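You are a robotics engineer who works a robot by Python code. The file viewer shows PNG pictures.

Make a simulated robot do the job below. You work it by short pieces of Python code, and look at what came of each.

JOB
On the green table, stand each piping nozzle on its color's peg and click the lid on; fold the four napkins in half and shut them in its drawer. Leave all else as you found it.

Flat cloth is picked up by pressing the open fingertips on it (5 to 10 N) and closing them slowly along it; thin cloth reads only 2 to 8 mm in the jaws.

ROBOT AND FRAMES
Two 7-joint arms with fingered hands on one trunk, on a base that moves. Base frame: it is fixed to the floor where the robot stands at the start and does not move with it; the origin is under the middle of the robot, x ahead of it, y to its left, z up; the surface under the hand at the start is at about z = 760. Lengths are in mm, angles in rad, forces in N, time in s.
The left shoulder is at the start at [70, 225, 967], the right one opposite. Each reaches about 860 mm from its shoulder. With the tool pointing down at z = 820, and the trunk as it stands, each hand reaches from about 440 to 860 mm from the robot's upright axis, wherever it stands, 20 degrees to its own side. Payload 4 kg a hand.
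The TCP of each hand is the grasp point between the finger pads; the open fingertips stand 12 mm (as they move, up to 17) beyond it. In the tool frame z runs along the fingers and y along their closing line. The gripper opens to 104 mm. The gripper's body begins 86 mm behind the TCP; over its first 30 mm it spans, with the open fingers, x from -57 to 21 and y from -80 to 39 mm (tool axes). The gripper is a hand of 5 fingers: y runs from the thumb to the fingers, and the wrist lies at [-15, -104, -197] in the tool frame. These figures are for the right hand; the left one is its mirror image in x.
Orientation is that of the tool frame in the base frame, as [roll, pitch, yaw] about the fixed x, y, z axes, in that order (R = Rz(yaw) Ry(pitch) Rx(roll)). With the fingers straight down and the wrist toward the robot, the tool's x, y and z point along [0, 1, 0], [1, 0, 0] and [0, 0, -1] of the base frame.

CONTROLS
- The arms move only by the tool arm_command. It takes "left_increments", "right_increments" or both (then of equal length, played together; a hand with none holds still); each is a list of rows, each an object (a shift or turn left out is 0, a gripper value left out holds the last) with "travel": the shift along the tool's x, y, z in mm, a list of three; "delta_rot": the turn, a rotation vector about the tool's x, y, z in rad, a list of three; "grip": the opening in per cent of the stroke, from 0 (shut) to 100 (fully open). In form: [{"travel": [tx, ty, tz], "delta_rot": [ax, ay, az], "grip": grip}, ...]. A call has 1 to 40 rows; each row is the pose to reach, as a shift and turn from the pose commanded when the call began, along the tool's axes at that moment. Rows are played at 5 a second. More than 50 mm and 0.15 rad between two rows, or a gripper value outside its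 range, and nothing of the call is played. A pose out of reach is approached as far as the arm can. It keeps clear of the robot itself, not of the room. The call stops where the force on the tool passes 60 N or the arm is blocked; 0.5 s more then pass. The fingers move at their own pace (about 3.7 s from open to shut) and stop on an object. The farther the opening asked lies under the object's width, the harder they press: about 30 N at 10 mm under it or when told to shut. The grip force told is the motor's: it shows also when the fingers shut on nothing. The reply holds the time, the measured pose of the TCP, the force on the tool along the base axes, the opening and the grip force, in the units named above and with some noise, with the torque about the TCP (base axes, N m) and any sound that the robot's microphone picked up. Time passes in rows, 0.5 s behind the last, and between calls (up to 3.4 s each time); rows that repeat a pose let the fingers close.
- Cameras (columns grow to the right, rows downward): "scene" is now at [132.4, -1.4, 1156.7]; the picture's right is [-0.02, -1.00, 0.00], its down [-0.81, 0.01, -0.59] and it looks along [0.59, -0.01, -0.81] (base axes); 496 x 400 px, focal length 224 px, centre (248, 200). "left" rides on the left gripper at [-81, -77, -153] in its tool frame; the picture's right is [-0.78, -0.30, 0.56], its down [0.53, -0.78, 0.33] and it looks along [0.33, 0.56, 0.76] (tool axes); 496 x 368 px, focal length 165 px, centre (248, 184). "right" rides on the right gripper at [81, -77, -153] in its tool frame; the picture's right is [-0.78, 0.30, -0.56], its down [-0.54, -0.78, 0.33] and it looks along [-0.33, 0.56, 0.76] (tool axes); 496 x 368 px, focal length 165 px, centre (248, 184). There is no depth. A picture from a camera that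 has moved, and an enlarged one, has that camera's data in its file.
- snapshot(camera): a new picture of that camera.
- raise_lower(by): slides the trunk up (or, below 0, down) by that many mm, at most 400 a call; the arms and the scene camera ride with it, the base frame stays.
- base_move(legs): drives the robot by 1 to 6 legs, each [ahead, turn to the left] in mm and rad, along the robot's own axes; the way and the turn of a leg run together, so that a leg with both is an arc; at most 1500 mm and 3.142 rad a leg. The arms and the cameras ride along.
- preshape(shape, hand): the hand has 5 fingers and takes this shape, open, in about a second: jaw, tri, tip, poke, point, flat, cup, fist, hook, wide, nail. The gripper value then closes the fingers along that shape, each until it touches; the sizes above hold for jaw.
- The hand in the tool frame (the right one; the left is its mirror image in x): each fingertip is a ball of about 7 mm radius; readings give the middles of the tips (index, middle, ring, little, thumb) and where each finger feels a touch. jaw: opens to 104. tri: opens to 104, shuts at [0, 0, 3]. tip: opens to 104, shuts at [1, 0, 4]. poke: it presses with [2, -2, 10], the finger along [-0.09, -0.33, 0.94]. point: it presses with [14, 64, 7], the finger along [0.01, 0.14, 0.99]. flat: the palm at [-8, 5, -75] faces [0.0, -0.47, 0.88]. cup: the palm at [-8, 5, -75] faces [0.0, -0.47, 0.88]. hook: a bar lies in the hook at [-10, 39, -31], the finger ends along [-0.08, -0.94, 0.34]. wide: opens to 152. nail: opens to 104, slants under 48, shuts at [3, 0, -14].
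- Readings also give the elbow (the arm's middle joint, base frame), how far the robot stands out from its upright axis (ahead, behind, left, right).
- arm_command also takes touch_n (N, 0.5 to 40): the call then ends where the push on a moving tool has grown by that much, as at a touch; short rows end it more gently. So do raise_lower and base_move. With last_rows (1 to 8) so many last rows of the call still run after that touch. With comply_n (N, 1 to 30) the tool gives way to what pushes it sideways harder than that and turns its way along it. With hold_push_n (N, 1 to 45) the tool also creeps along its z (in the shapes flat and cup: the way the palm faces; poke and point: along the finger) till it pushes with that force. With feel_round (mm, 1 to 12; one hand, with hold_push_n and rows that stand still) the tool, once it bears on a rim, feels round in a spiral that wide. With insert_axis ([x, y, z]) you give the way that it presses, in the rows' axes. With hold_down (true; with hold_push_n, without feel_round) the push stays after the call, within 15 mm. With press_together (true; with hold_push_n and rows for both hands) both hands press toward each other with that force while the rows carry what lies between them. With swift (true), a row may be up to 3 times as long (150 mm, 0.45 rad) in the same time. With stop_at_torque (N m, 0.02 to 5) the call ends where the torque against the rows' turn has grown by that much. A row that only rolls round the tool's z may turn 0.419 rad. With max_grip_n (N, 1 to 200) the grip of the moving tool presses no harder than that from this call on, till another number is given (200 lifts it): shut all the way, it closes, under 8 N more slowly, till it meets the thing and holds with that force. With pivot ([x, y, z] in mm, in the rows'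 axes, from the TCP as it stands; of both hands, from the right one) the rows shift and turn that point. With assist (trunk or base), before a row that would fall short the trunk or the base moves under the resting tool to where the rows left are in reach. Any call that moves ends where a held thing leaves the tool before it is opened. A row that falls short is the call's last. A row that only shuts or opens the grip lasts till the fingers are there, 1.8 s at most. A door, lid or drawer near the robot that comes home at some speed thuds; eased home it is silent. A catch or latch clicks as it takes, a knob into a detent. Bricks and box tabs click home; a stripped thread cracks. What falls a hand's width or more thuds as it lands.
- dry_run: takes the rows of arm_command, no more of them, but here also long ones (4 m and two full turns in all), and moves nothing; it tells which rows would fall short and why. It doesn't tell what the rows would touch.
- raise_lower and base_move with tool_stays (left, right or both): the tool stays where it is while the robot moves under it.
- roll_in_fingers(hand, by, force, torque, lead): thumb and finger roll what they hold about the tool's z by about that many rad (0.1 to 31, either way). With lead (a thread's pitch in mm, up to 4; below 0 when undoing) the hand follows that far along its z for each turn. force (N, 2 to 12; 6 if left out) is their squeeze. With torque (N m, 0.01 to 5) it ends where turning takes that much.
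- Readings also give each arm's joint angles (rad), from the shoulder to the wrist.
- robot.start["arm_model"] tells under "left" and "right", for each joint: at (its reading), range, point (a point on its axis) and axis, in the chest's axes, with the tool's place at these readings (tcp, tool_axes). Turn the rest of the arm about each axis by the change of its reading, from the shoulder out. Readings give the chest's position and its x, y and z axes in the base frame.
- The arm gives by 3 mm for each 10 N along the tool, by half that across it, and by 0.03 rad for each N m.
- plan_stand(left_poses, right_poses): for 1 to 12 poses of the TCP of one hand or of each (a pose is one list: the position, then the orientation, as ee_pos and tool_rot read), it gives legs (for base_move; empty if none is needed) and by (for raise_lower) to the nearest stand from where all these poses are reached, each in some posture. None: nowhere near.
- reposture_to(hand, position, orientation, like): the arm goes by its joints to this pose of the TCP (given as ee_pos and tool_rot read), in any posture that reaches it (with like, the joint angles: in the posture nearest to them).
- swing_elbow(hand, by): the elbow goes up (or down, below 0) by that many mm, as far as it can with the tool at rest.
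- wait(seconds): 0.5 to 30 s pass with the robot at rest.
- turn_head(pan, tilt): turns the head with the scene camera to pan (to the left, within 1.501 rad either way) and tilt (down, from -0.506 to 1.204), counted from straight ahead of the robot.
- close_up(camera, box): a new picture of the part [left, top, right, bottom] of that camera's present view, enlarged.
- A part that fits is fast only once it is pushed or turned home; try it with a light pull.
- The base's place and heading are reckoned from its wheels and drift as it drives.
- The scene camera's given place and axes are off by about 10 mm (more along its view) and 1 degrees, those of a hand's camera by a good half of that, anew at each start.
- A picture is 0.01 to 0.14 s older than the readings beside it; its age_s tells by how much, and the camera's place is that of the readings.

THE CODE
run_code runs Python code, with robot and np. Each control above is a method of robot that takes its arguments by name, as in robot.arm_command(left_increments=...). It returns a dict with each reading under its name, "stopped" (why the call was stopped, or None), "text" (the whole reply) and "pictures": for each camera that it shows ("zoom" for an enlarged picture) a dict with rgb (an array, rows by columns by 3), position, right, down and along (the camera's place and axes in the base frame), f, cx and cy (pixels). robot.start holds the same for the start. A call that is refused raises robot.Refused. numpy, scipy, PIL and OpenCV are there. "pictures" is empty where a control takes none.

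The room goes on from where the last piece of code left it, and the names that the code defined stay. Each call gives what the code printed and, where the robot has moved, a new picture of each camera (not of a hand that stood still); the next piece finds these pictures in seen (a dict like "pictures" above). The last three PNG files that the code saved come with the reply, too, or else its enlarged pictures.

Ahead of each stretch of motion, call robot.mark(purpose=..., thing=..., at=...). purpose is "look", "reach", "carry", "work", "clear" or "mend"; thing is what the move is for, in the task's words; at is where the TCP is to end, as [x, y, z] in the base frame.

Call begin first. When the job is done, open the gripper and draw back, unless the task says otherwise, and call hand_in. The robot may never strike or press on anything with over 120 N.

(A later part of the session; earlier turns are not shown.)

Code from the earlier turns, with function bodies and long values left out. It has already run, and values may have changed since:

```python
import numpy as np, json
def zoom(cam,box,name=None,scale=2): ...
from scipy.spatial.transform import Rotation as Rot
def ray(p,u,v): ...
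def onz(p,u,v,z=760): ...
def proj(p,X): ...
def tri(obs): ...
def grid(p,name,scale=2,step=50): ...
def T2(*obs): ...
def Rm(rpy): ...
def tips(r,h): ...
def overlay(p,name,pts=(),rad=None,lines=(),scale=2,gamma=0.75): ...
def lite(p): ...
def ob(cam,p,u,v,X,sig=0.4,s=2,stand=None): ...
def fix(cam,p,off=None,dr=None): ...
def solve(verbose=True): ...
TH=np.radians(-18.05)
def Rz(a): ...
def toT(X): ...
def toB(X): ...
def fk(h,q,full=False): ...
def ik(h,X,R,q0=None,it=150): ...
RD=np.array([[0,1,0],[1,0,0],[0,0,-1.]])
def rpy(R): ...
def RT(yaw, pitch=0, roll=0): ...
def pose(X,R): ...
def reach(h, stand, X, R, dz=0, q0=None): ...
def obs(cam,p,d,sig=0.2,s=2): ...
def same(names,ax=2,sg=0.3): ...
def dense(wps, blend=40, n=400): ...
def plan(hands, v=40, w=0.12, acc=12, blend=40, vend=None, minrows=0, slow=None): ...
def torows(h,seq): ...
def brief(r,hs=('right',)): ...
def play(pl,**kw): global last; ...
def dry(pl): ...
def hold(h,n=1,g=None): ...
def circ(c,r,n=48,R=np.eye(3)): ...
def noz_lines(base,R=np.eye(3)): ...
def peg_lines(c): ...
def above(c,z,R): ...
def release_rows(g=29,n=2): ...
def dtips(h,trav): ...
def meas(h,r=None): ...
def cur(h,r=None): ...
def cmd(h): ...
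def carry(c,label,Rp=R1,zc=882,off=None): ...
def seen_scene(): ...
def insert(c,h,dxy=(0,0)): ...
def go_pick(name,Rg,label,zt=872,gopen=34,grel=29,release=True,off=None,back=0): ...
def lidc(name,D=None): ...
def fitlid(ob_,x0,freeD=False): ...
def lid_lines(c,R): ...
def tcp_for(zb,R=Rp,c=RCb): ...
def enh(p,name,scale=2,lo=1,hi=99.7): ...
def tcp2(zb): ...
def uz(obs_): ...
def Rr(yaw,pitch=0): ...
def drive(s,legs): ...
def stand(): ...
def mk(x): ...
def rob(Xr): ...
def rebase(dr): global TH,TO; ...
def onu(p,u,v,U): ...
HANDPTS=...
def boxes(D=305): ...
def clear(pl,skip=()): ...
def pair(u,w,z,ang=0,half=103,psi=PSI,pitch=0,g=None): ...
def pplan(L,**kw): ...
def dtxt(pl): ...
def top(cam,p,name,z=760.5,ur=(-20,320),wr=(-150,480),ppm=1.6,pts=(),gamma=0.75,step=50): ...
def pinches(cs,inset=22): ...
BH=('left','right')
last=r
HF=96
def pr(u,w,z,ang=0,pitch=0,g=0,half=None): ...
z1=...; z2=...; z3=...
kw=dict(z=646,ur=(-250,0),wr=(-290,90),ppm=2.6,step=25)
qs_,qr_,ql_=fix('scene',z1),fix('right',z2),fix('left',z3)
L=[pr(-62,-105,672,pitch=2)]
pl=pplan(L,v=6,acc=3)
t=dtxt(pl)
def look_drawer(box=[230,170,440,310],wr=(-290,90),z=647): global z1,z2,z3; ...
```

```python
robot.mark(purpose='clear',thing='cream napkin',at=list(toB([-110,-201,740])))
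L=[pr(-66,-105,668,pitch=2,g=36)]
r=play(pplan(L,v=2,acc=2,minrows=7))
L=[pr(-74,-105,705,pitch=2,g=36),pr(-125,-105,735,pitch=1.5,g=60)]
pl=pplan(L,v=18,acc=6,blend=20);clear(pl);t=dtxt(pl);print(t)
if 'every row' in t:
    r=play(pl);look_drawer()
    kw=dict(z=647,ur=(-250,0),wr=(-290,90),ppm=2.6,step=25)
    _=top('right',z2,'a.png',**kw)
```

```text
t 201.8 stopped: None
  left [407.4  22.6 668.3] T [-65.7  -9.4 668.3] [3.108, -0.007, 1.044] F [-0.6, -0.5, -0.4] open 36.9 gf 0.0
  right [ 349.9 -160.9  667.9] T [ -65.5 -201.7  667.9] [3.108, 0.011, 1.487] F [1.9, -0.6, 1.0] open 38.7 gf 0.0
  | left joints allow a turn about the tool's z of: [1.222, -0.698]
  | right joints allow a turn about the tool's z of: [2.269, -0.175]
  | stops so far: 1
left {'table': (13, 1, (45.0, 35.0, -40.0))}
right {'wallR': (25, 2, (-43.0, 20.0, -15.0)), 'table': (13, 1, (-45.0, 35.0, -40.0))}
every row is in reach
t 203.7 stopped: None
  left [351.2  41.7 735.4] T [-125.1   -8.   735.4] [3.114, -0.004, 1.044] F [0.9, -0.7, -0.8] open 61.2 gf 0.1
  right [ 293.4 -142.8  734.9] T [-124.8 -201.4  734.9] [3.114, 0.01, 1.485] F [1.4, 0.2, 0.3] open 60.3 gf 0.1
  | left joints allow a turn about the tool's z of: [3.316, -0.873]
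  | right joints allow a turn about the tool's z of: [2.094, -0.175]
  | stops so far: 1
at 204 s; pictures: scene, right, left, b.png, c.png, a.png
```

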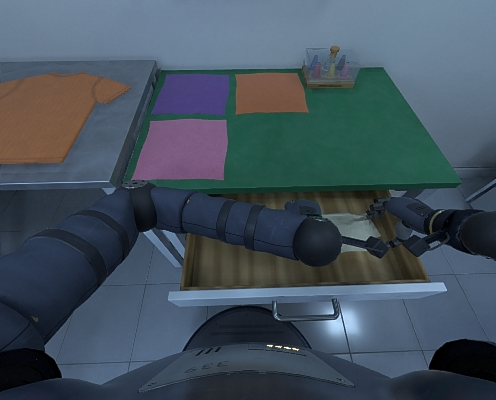

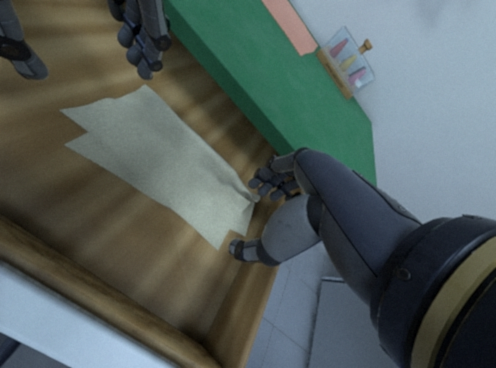

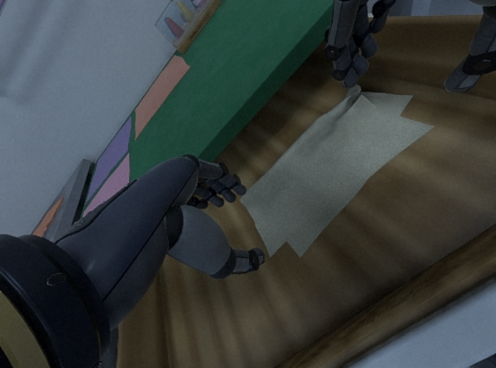

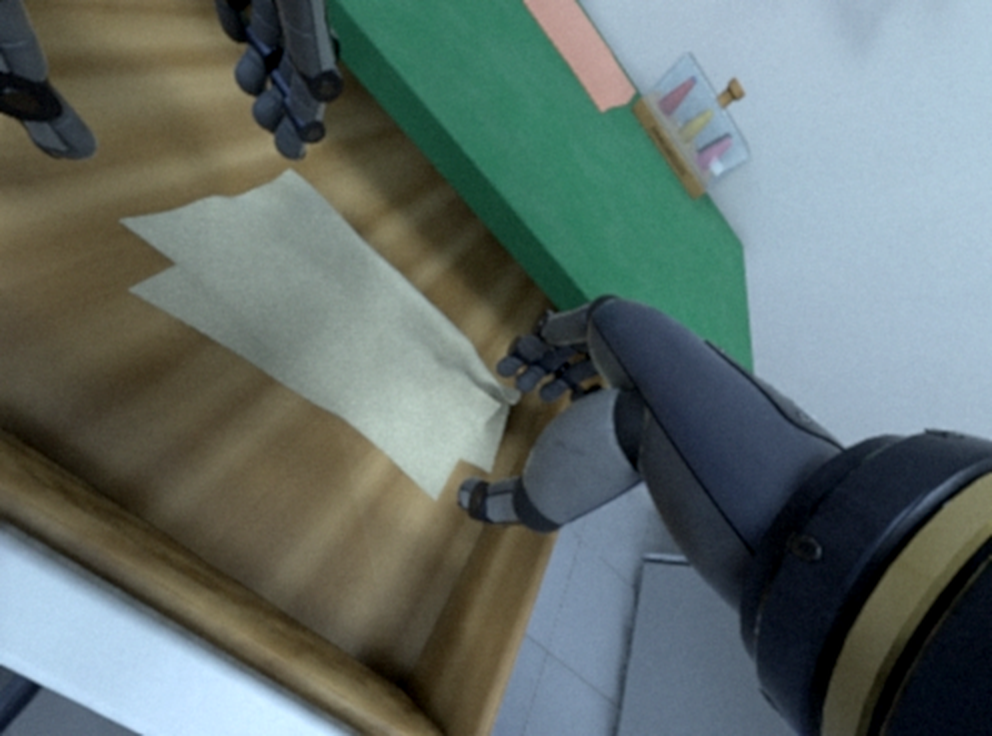

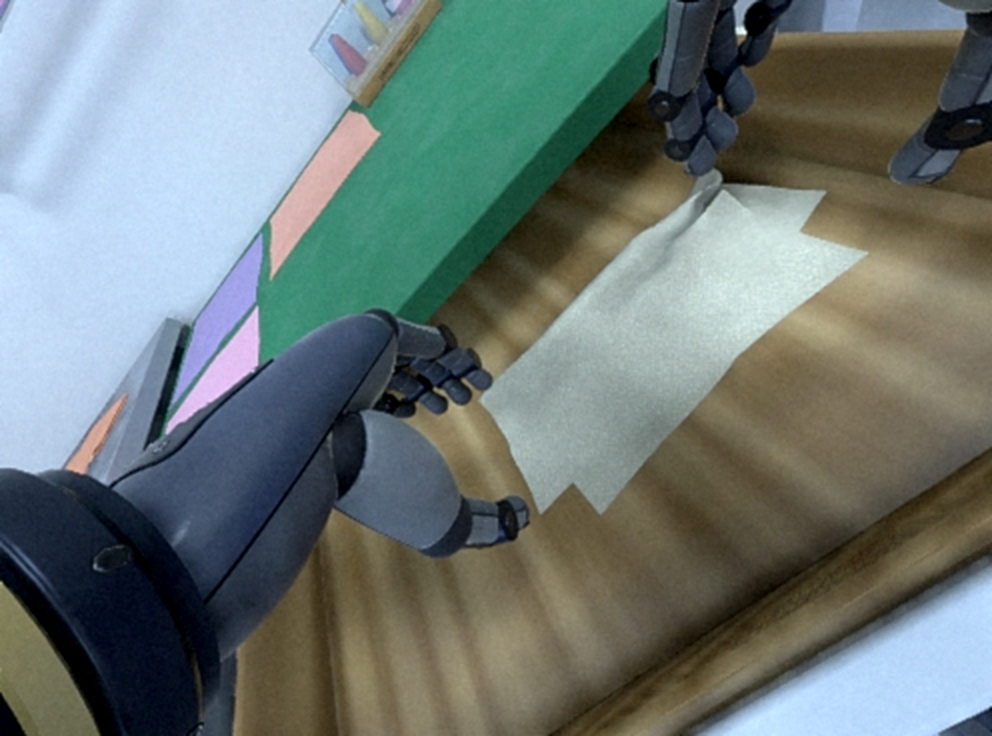

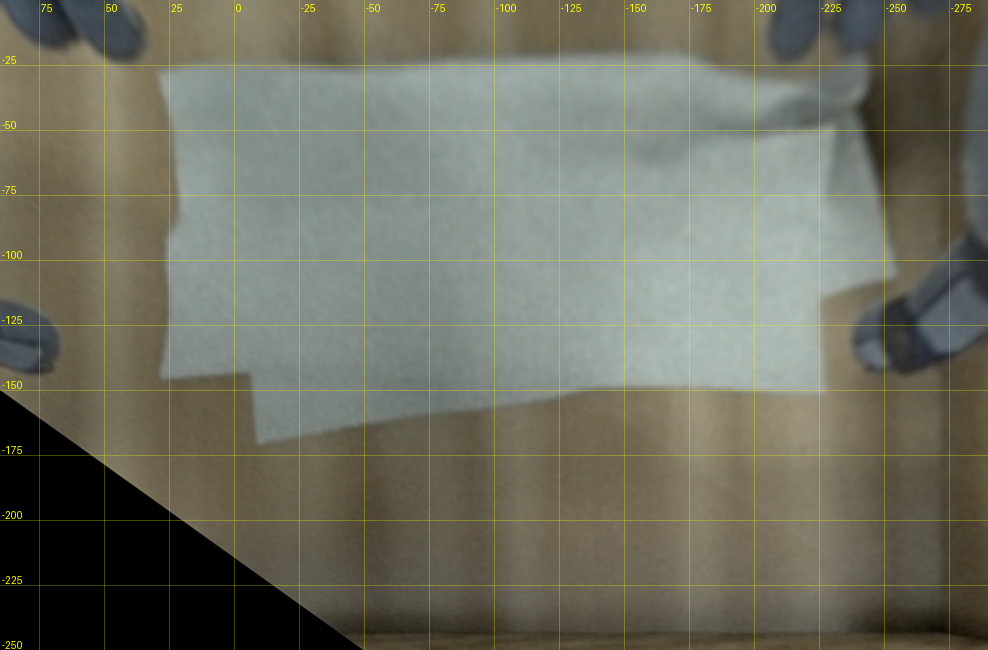

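```python
def hp(h,u,w,z,psi,pitch=1.0,g=None):
    s=1 if h=='right' else -1
    return (toB([u,w,z]),Rz(TH+s*psi)@Rot.from_rotvec([0,-np.radians(pitch),0]).as_matrix()@RD,g)
def from_thumb(h,u,w,psi,g):  # TCP that puts the thumb tip on (u,w)
    s=1 if h=='right' else -1;d=(g*1.04+16)/2
    return u+d*np.cos(psi),w+s*d*np.sin(psi)
def pinch(hands,g,shift=0.36,push=7,n0=4):
    stroke=g*1.04;n=int(np.ceil(stroke/5.6))
    def rows():
        rr=[{'travel':[0,0,0]} for i in range(n0)]
        for i in range(n): rr.append({'travel':[0,-shift*stroke*(i+1)/n,0],'grip':0.})
        rr+=[{'travel':[0,-shift*stroke,0],'grip':0.} for i in range(2)]
        return rr
    global last
    r=robot.arm_command(**{h+'_increments':rows() for h in hands},hold_push_n=push,max_grip_n=200);last=r;brief(r,hands)
    for h in hands: print(h,r[h+'_fingertips'])
    return r
G=60
uL,wL=from_thumb('left',-136,12,0.08,G);uR,wR=from_thumb('right',-141,-213,0.2,G);print(uL,wL,uR,wR)
pl=plan({'left':[hp('left',uL,wL,690,0.08,g=G),hp('left',uL,wL,664,0.08,g=G)],'right':[hp('right',uR,wR,690,0.2,g=G),hp('right',uR,wR,664,0.2,g=G)]},v=16,acc=6,blend=15)
clear(pl);t=dtxt(pl);print(t)
if 'every row' in t:
    robot.mark(purpose='mend',thing='cream napkin',at=list(toB([uR,wR,660])))
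    r=play(pl)
    r=pinch(BH,G,n0=6)
    z2=zoom('right',[0,0,400,368]);z3=zoom('left',[96,0,496,368]);enh(z2,'b.png');enh(z3,'c.png')
```

```text
-96.92537311293731 8.86734399640843 -102.58139014862333 -205.2121622328336
left {'table': (42, 4, (10.0, 43.0, -32.0))}
right {'wallR': (20, 5, (-45.0, 35.0, -40.0)), 'table': (46, 3, (-10.0, 43.0, -32.0))}
every row is in reach
t 205.6 stopped: None
  left [383.8  48.8 664.2] T [-96.1   8.5 664.2] [3.124, 0.0, 1.185] F [-2.2, -0.8, 0.1] open 61.2 gf 0.0
  right [ 313.9 -153.4  663.9] T [-102.1 -205.3  663.9] [3.121, -0.003, 1.47] F [0.1, -0.7, 1.7] open 60.3 gf 0.1
  | left joints allow a turn about the tool's z of: [1.396, -1.047]
  | right joints allow a turn about the tool's z of: [2.269, -0.175]
  | stops so far: 1
t 210.1 stopped: None
  left [362.8  56.6 662.6] T [-118.5    9.7  662.6] [3.121, 0.007, 1.183] F [-0.5, -2.1, 5.3] open 0.0 gf 29.7
  right [ 290.9 -150.2  663.5] T [-125.  -209.2  663.5] [3.124, -0.002, 1.47] F [15.5, 3.2, 4.3] open 0.0 gf 29.6
  | left_mean force: [-0.29, -2.06, 6.71]
  | right_mean force: [2.16, 1.3, 6.86]
  | left joints allow a turn about the tool's z of: [1.571, -0.524]
  | right joints allow a turn about the tool's z of: [2.094, -0.175]
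  | stops so far: 1
left [[-7.0, 3.3, 3.8], [9.9, -7.7, 1.4], [28.2, 0.3, 0.0], [42.5, 2.2, -12.3], [1.1, -6.7, 2.6]]
right [[6.4, 3.4, 3.8], [-10.8, 1.4, 4.6], [-26.7, 0.0, -0.1], [-43.2, 0.5, -12.2], [-0.9, -8.9, 3.1]]
at 211 s; pictures: scene, right, left, b.png, c.png
```

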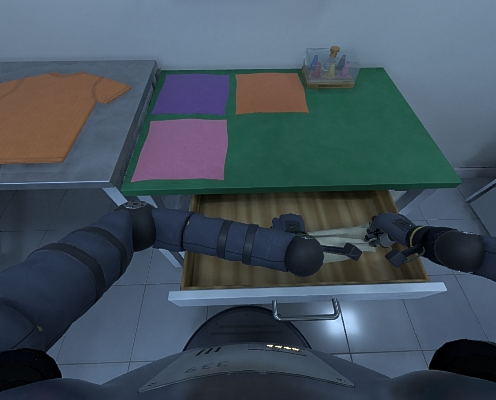

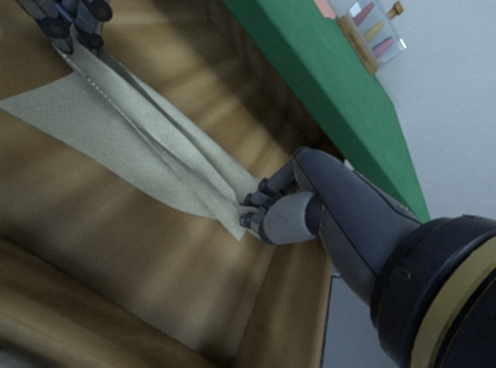

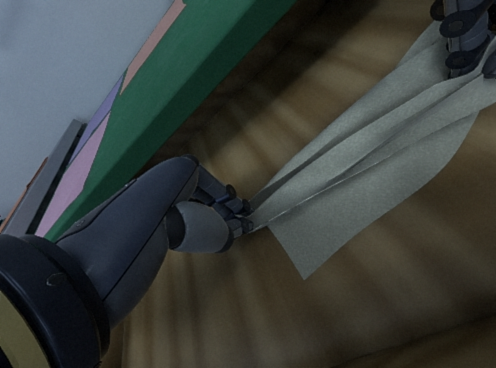

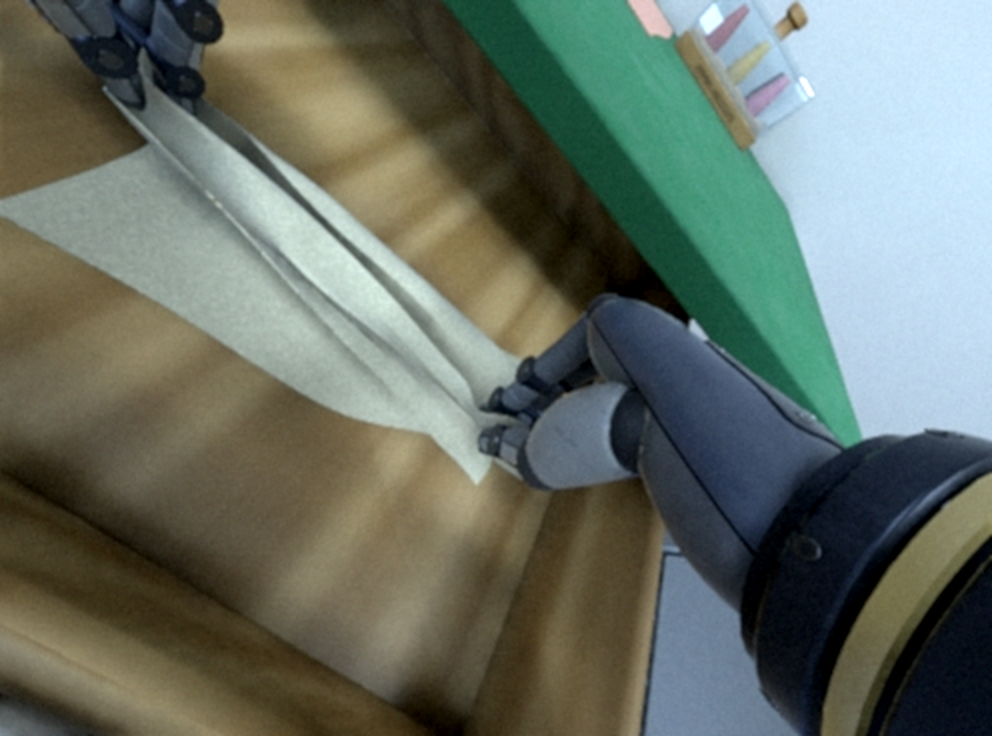

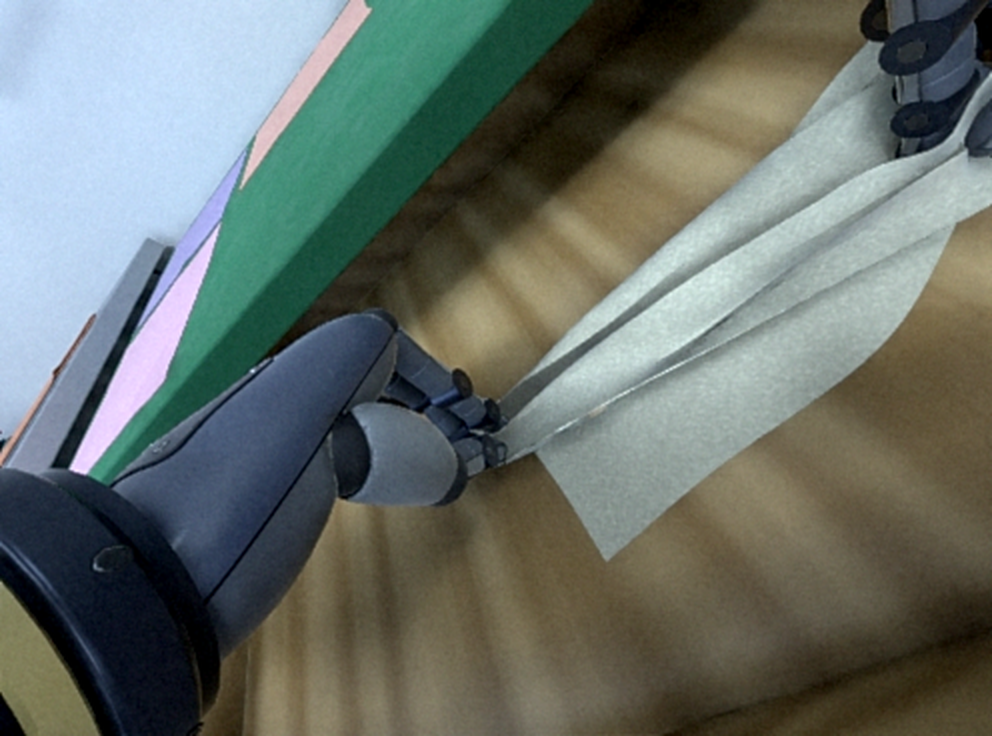

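```python
pl=plan({'left':[hp('left',-115,9,720,0.12,pitch=0,g=0)],'right':[hp('right',-118,-208,720,0.2,pitch=0,g=0)]},v=9,acc=4)
t=dtxt(pl);print(t)
if 'every row' in t:
    r=play(pl)
    z2=zoom('right',[0,0,400,368]);z3=zoom('left',[96,0,496,368]);enh(z2,'b.png');enh(z3,'c.png')
    z1=zoom('scene',[230,170,440,310]);enh(z1,'a.png')
```

```text
every row is in reach
t 212.5 stopped: None
  left [365.6  55.3 720. ] T [-115.4    9.3  720. ] [-3.14, 0.002, 1.15] F [-1.7, -0.3, -0.3] open 0.0 gf 30.2
  right [ 298.7 -151.2  720.1] T [-117.2 -207.8  720.1] [3.142, -0.003, 1.47] F [-0.5, 0.0, -1.1] open 0.0 gf 29.4
  | left joints allow a turn about the tool's z of: [3.665, -1.222]
  | right joints allow a turn about the tool's z of: [2.094, -0.175]
  | stops so far: 1
at 213 s; pictures: scene, right, left, b.png, c.png, a.png
```

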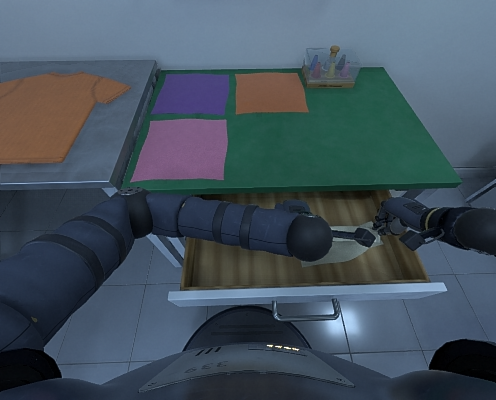

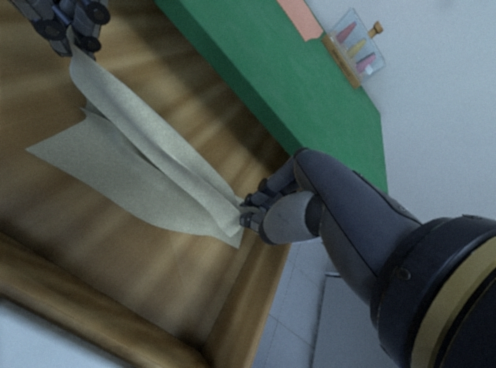

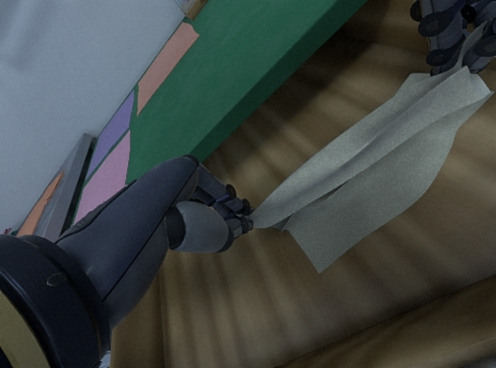

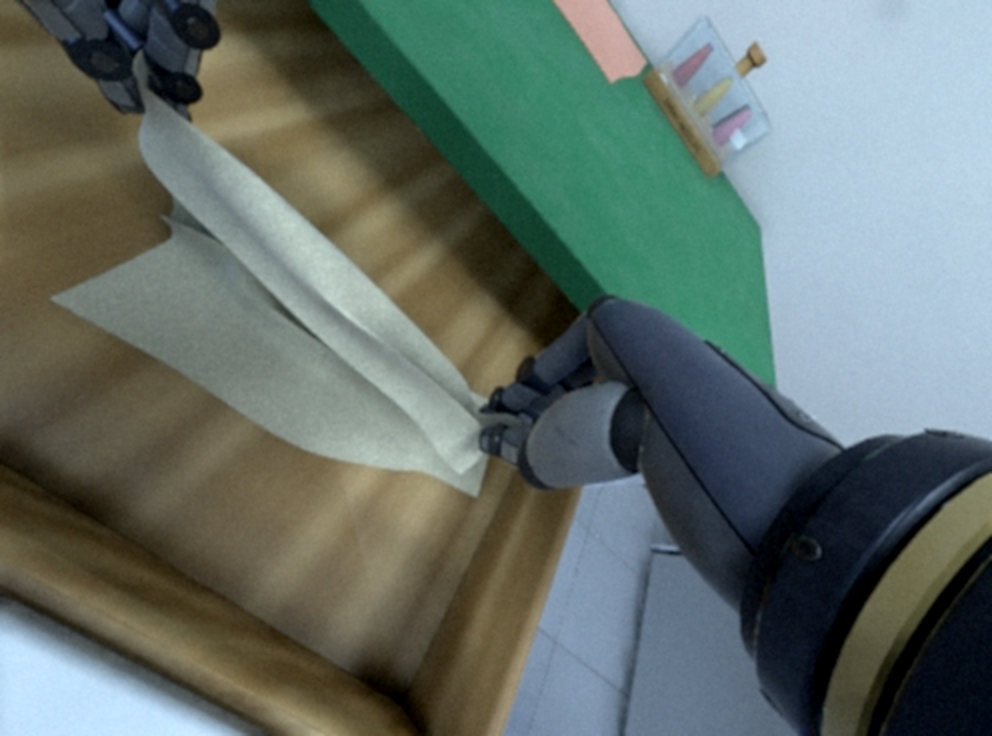

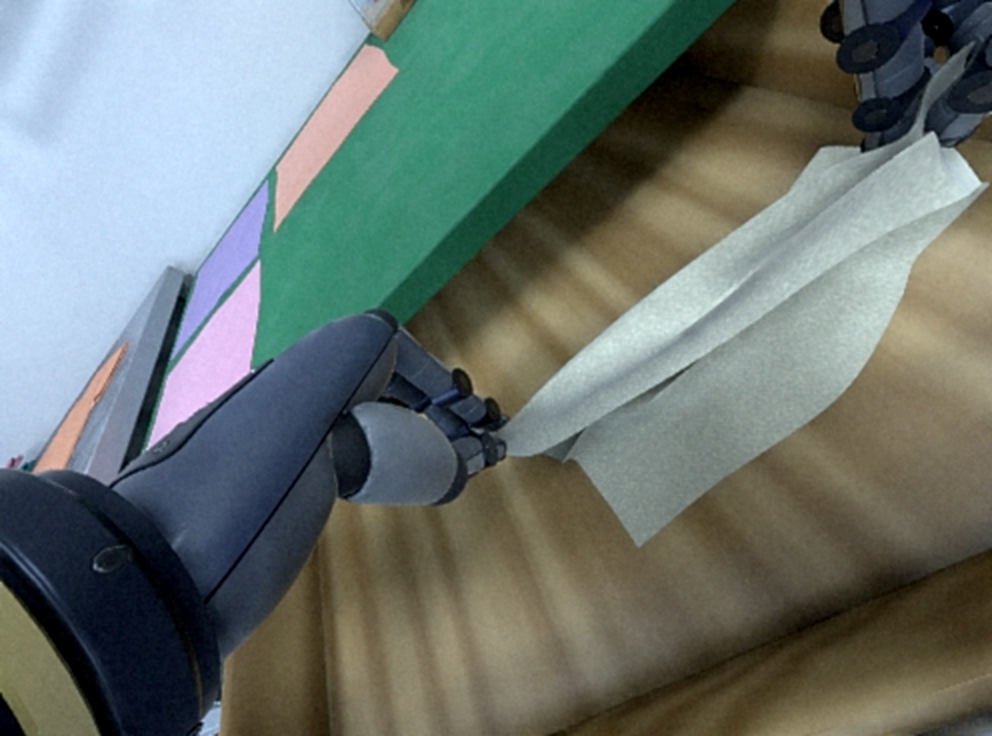

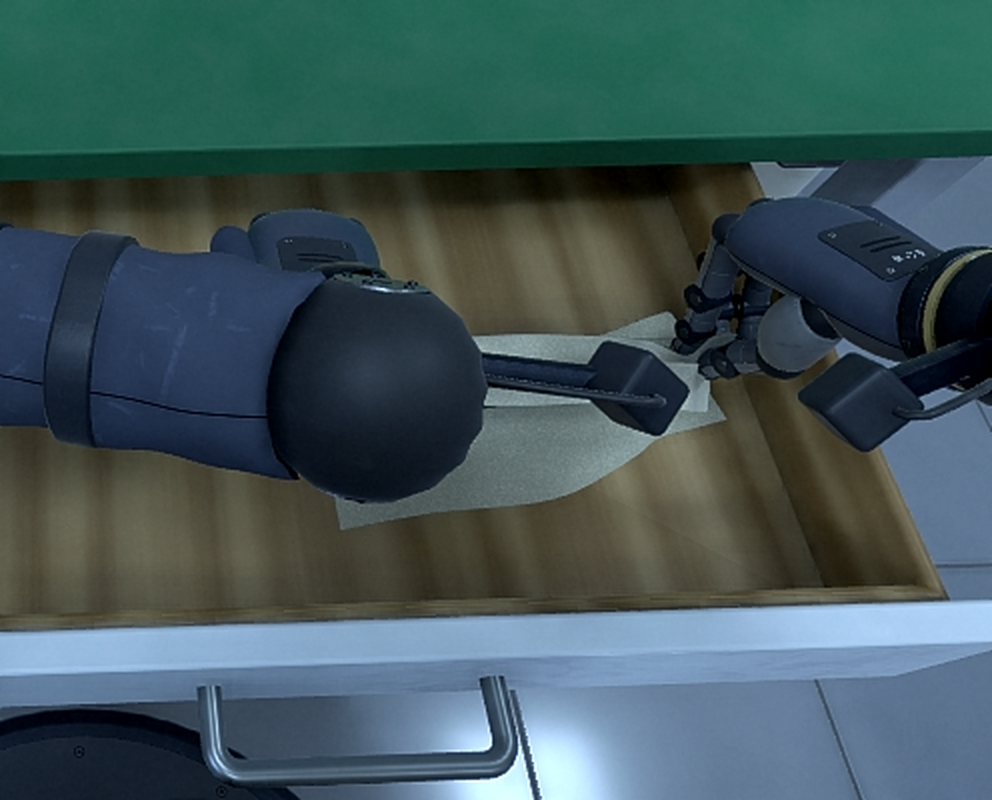

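```python
def pq(u,w,z,pitch=0,g=0,half=108,ang=0,psi=0.17): return pair(u,w,z,ang,half,psi=psi,pitch=np.radians(pitch),g=g)
L=[pq(-125,-95,800,-18),pq(-135,-90,895,-28)]
L2=L+[pq(-160,-90,870,-28),pq(-45,-90,780,-10),pq(-110,-90,760,-5),pq(-165,-90,668,0)]
print(dtxt(pplan(L2,v=40,acc=30)))
pl=pplan(L,v=20,acc=5,blend=30);clear(pl);t=dtxt(pl);print(t)
if 'every row' in t:
    r=play(pl);print(r['chest position'],r['left_joint angles'],r['right_joint angles'])
    z2=zoom('right',[0,0,400,368]);z3=zoom('left',[96,0,496,368]);enh(z2,'b.png');enh(z3,'c.png')
    z1=zoom('scene',[230,130,496,340]);enh(z1,'a.png')
```

```text
every row is in reach
left {'table': (56, 0, (10.0, 43.0, -32.0))}
right {'wallR': (29, 0, (-43.0, 20.0, -15.0)), 'table': (57, 0, (-10.0, 43.0, -32.0))}
every row is in reach
t 215.4 stopped: None
  left [350.   69.6 895.1] T [-134.6   18.2  895.1] [-2.66, 0.077, 1.114] F [5.8, -14.4, -4.7] open 0.0 gf 29.7
  right [ 284.8 -136.5  895.2] T [-134.9 -197.9  895.2] [-2.662, -0.081, 1.417] F [0.6, 1.1, 0.6] open 0.0 gf 29.7
  | left joints allow a turn about the tool's z of: [3.142, -1.396]
  | right joints allow a turn about the tool's z of: [2.618, -2.967]
  | stops so far: 1
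[49.7, 288.7, 1067.8] [1.553, 0.049, -1.405, 1.827, 1.426, -1.669, 1.627] [1.0, 1.45, -0.791, 2.204, 1.623, -1.597, 0.572]
at 217 s; pictures: scene, right, left, b.png, c.png, a.png
```

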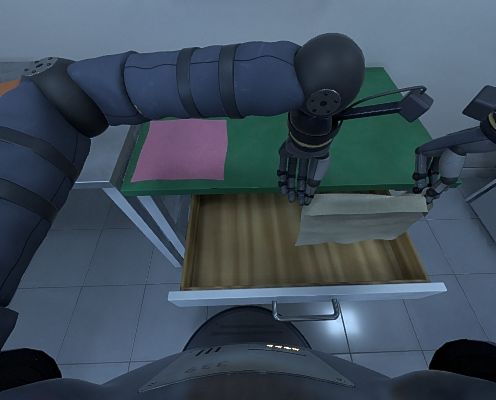

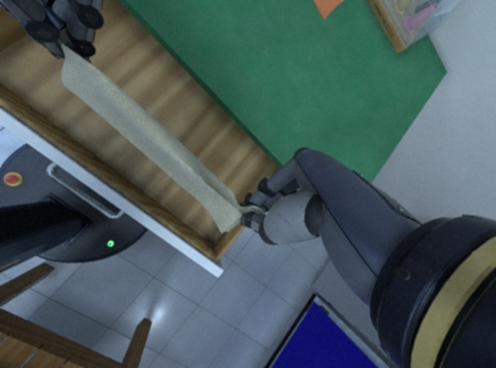

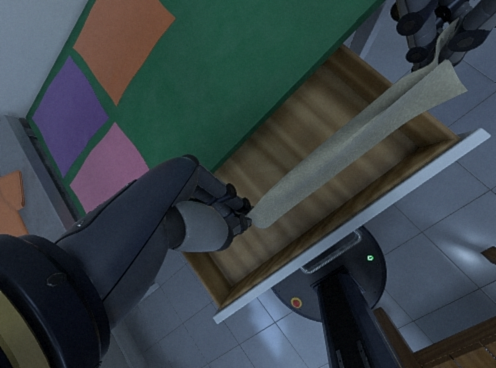

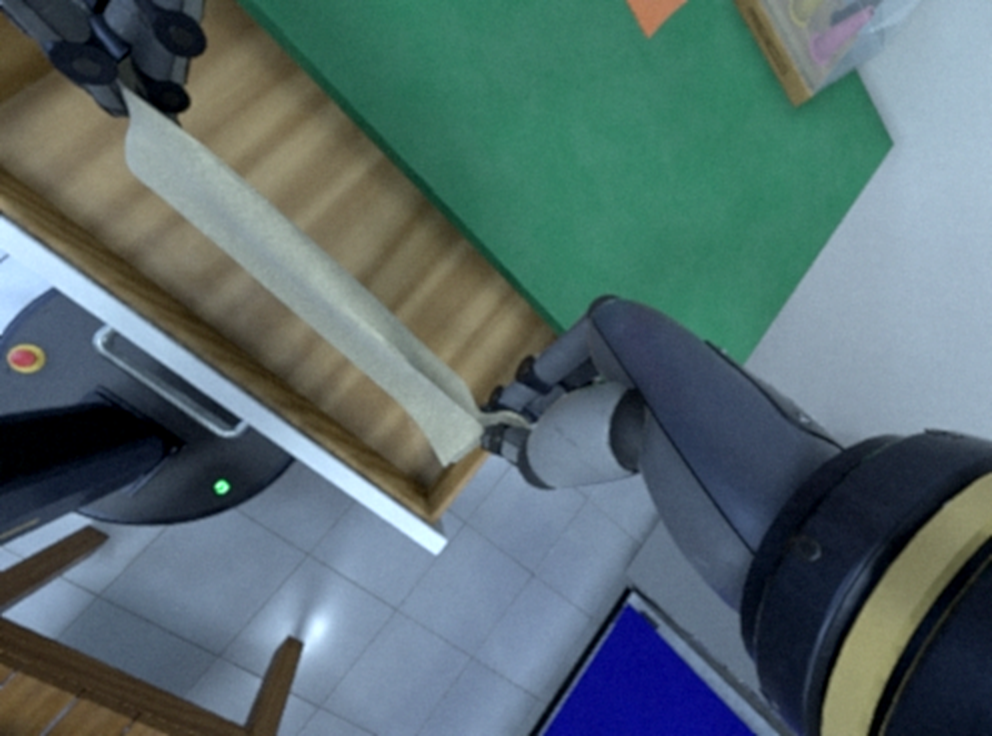

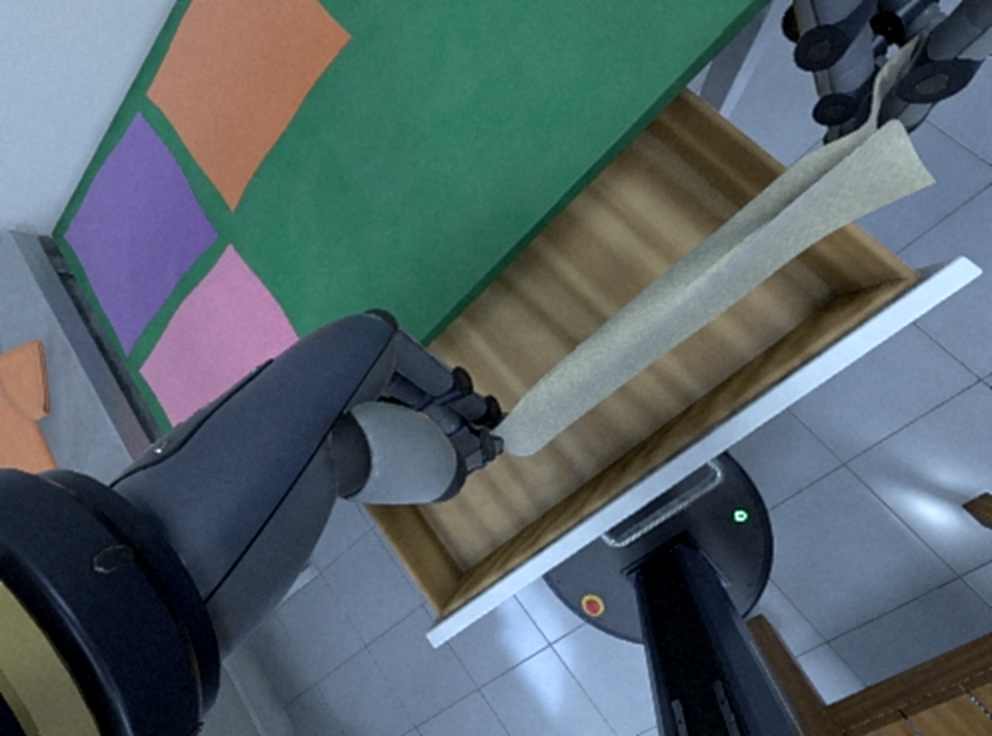

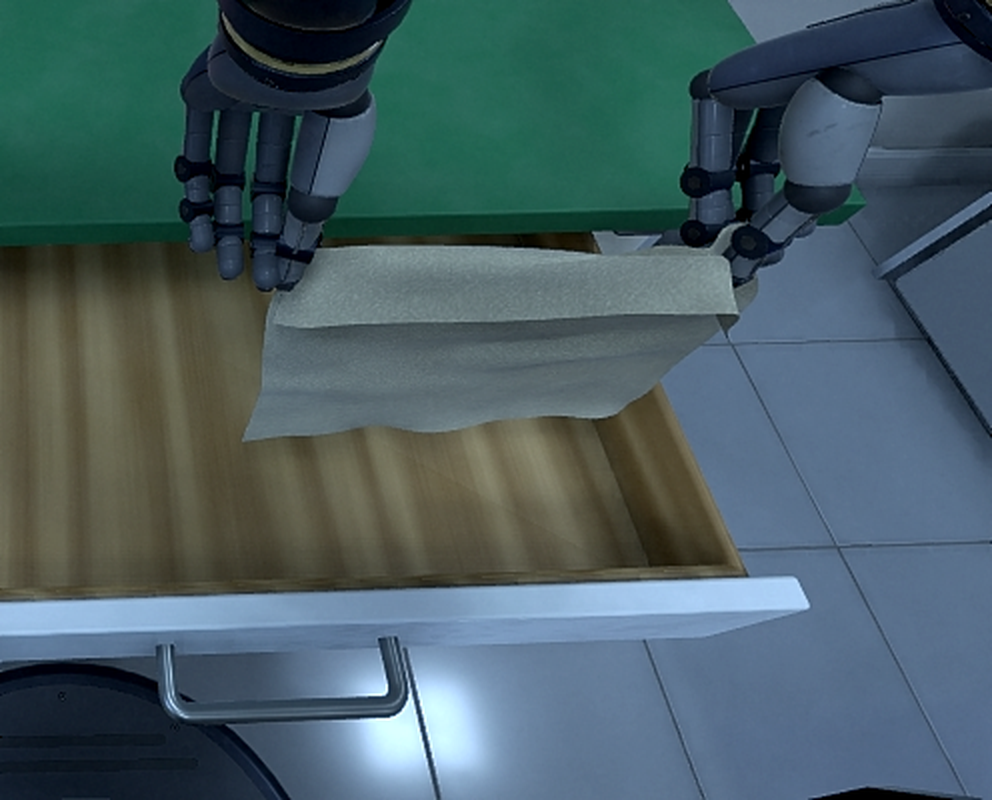

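```python
r=robot.wait(seconds=0.5);last=r;brief(r,BH);print(r['left_moment'],toT(r['left_elbow']),toT(r['right_elbow']))
qs_,qr_,ql_=fix('scene',z1),fix('right',z2),fix('left',z3)
for U in (-110,-130,-150,-170): print(U,onu(qs_,243/2,441/2,U),onu(qs_,617/2,415/2,U))
X,e=T2((qs_,738,315),(qr_,444,467),(ql_,935,181));print('flap R',toT(X),e)
sl=robot.snapshot(camera='scene')['pictures']['scene'];grid(sl,'a.png')
```

```text
t 217.4 stopped: None
  left [350.1  69.3 895.1] T [-134.4   18.   895.1] [-2.66, 0.077, 1.114] F [1.1, -0.7, -0.1] open 0.0 gf 30.2
  right [ 285.  -136.6  894.9] T [-134.7 -198.   894.9] [-2.662, -0.081, 1.419] F [0.8, 1.2, 0.6] open 0.0 gf 30.2
  | left_mean force: [0.9, -0.63, -0.22]
  | right_mean force: [0.75, 1.21, 0.62]
  | stops so far: 1
[-0.02, 0.27, -0.23] [ -82.7  352.7 1065. ] [-372.2 -415.8 1050. ]
-110 [-110.   -16.2  598.4] [-110.  -304.7  629.5]
-130 [-130.    -4.   650.8] [-130.  -268.9  679.4]
-150 [-150.     8.3  703.1] [-150.  -233.1  729.2]
-170 [-170.    20.5  755.5] [-170.  -197.3  779. ]
flap R [-169.5 -188.9  897.4] [0.2, 1.0, 1.0]
at 217 s; pictures: scene, a.png
```

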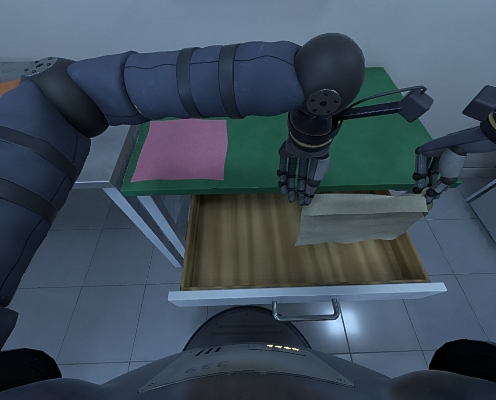

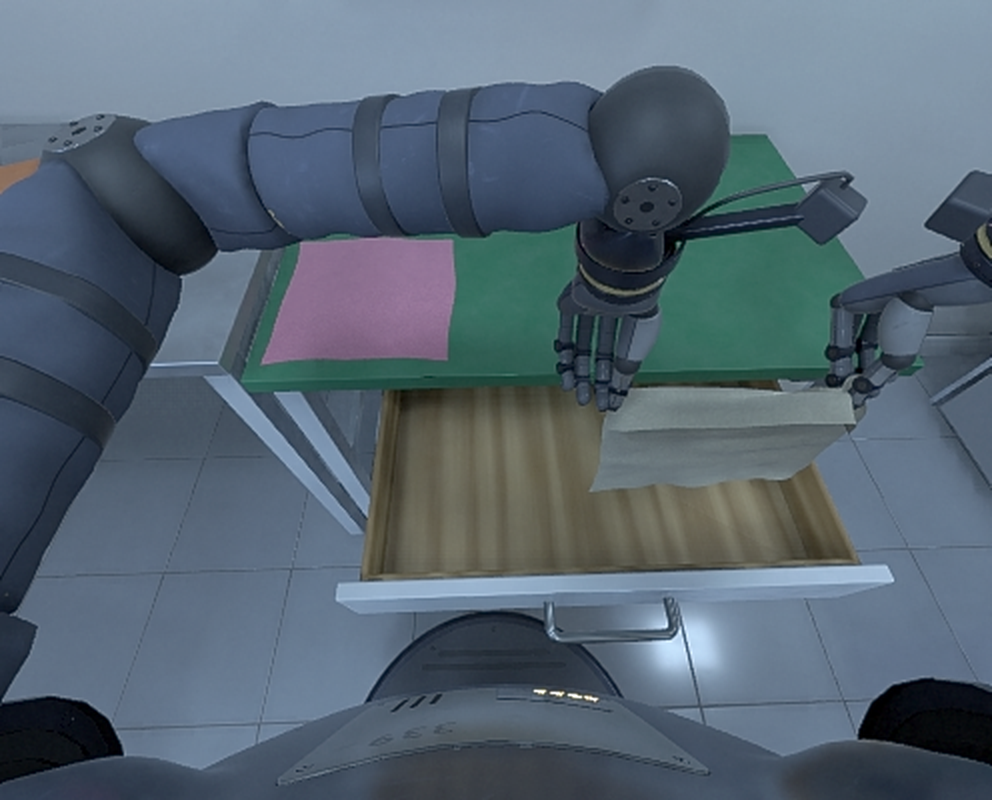

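```python
def two(uL,zL,uR,zR,wc,half,pitch,g=0,psi=0.17):
    a=pair(uL,wc,zL,0,half,psi=psi,pitch=np.radians(pitch),g=g);b=pair(uR,wc,zR,0,half,psi=psi,pitch=np.radians(pitch),g=g)
    return {'left':a['left'],'right':b['right']}
WC=-88
L=[two(-178,868,-178,848,WC,108,-26),two(-150,830,-150,808,WC,108,-20),two(-60,724,-60,703,WC,108,2)]
pl=pplan(L,v=13,acc=4,blend=[12,25]);clear(pl);t=dtxt(pl);print(len(pl['left']),t)
if 'every row' in t:
    robot.mark(purpose='work',thing='cream napkin',at=list(L[-1]['right'][0]))
    r=play(pl);look_drawer()
```

```text
left {'table': (1, 21, (10.0, 43.0, -32.0))}
right {'table': (1, 21, (-10.0, 43.0, -32.0)), 'wallR': (29, 21, (-43.0, 20.0, -15.0))}
22 every row is in reach
t 222.3 stopped: None
  left [422.   48.8 723.8] T [-59.7  20.  723.8] [3.11, -0.005, 1.094] F [-1.1, -0.2, -0.9] open 0.0 gf 30.4
  right [ 357.  -156.8  702.6] T [ -59.9 -195.6  702.6] [3.105, 0.007, 1.44] F [0.6, 0.1, 1.7] open 0.0 gf 29.8
  | left joints allow a turn about the tool's z of: [1.222, -1.571]
  | right joints allow a turn about the tool's z of: [2.094, -0.175]
  | stops so far: 1
at 222 s; pictures: scene, right, left, a.png, b.png, c.png
```

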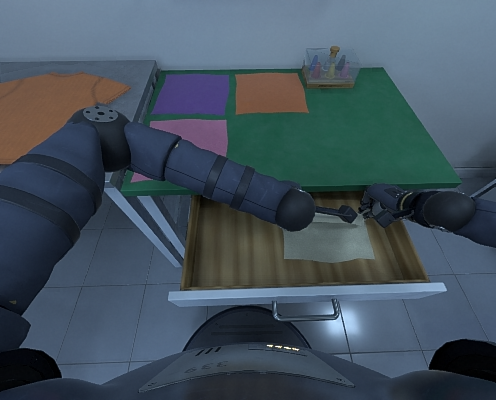

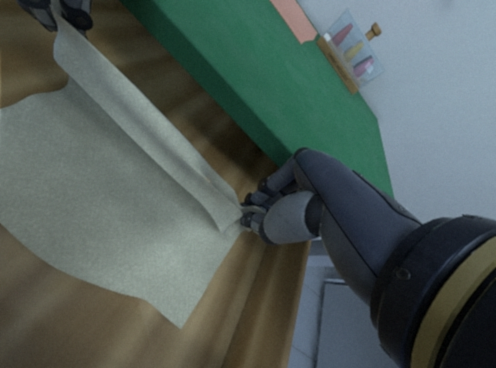

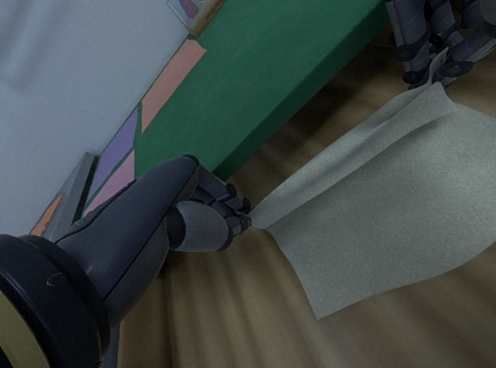

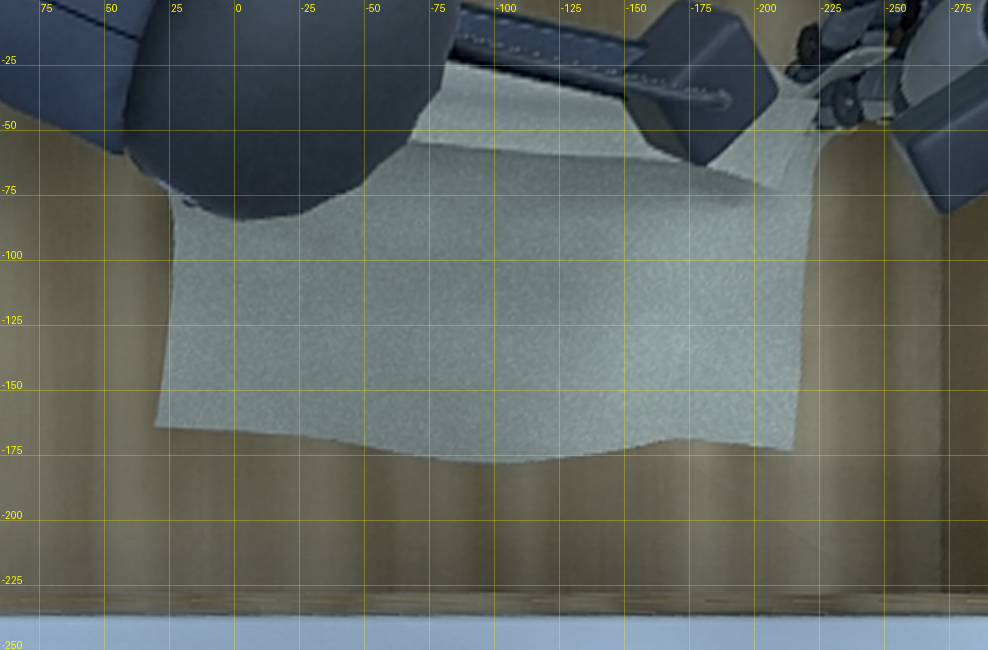

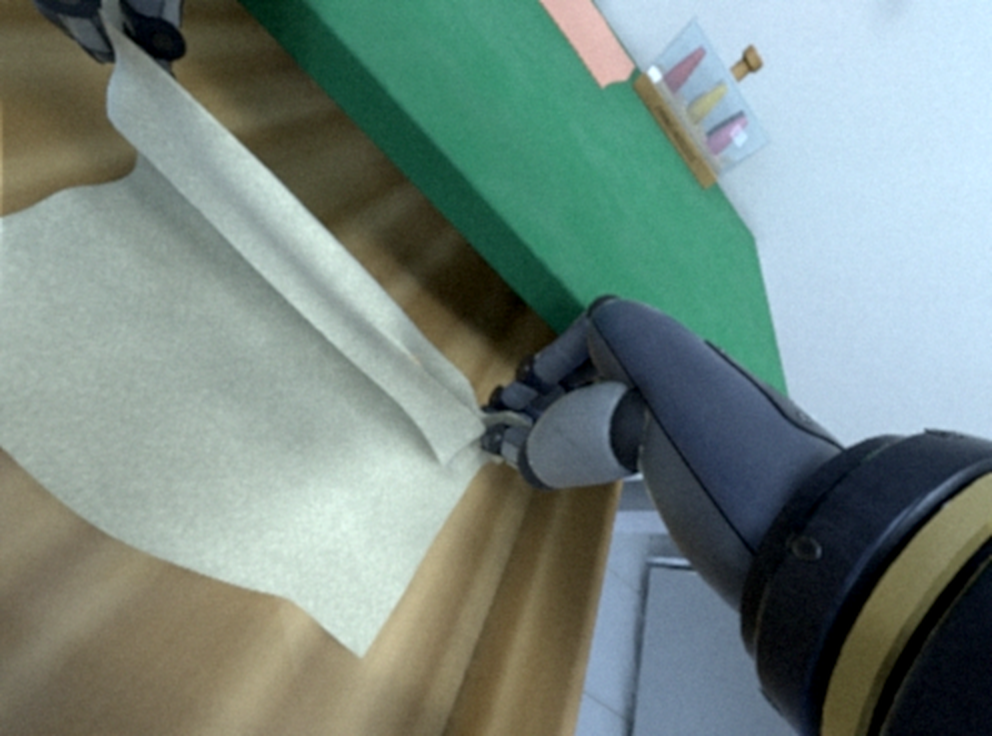

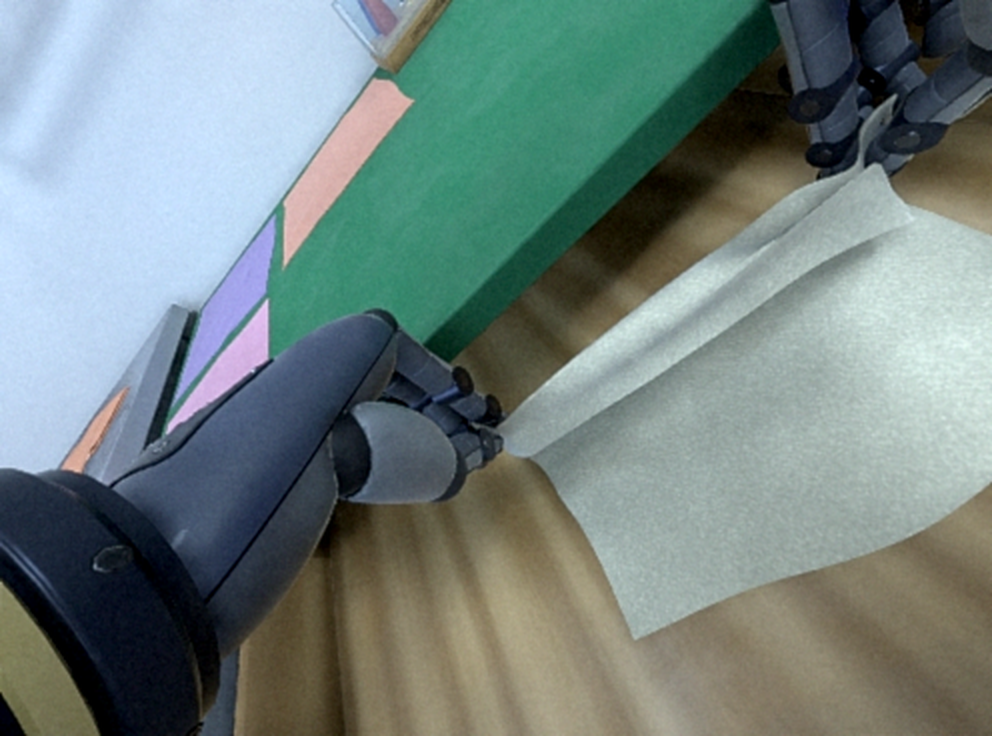

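```python
brief(last,BH)
```

```text
t 222.3 stopped: None
  left [422.   48.8 723.8] T [-59.7  20.  723.8] [3.11, -0.005, 1.094] F [-1.1, -0.2, -0.9] open 0.0 gf 30.4
  right [ 357.  -156.8  702.6] T [ -59.9 -195.6  702.6] [3.105, 0.007, 1.44] F [0.6, 0.1, 1.7] open 0.0 gf 29.8
  | left joints allow a turn about the tool's z of: [1.222, -1.571]
  | right joints allow a turn about the tool's z of: [2.094, -0.175]
  | stops so far: 1
at 222 s; pictures: none, as the robot has not moved
```

```python
look_drawer()
print(HANDPTS)
```

```text
[((0, 22, 3), 8), ((0, -22, 2), 8), ((0, 30, -10), 9), ((-10, 43, -32), 10), ((-20, 31, -78), 13), ((0, -32, -16), 11), ((0, -42, -50), 15), ((0, -45, -90), 22), ((-15, -60, -140), 36), ((-15, -104, -197), 48), ((81, -77, -153), 25), ((-43, 20, -15), 8), ((-45, 35, -40), 9), ((-45, -10, -100), 15)]
at 222 s; pictures: a.png, b.png, c.png
```

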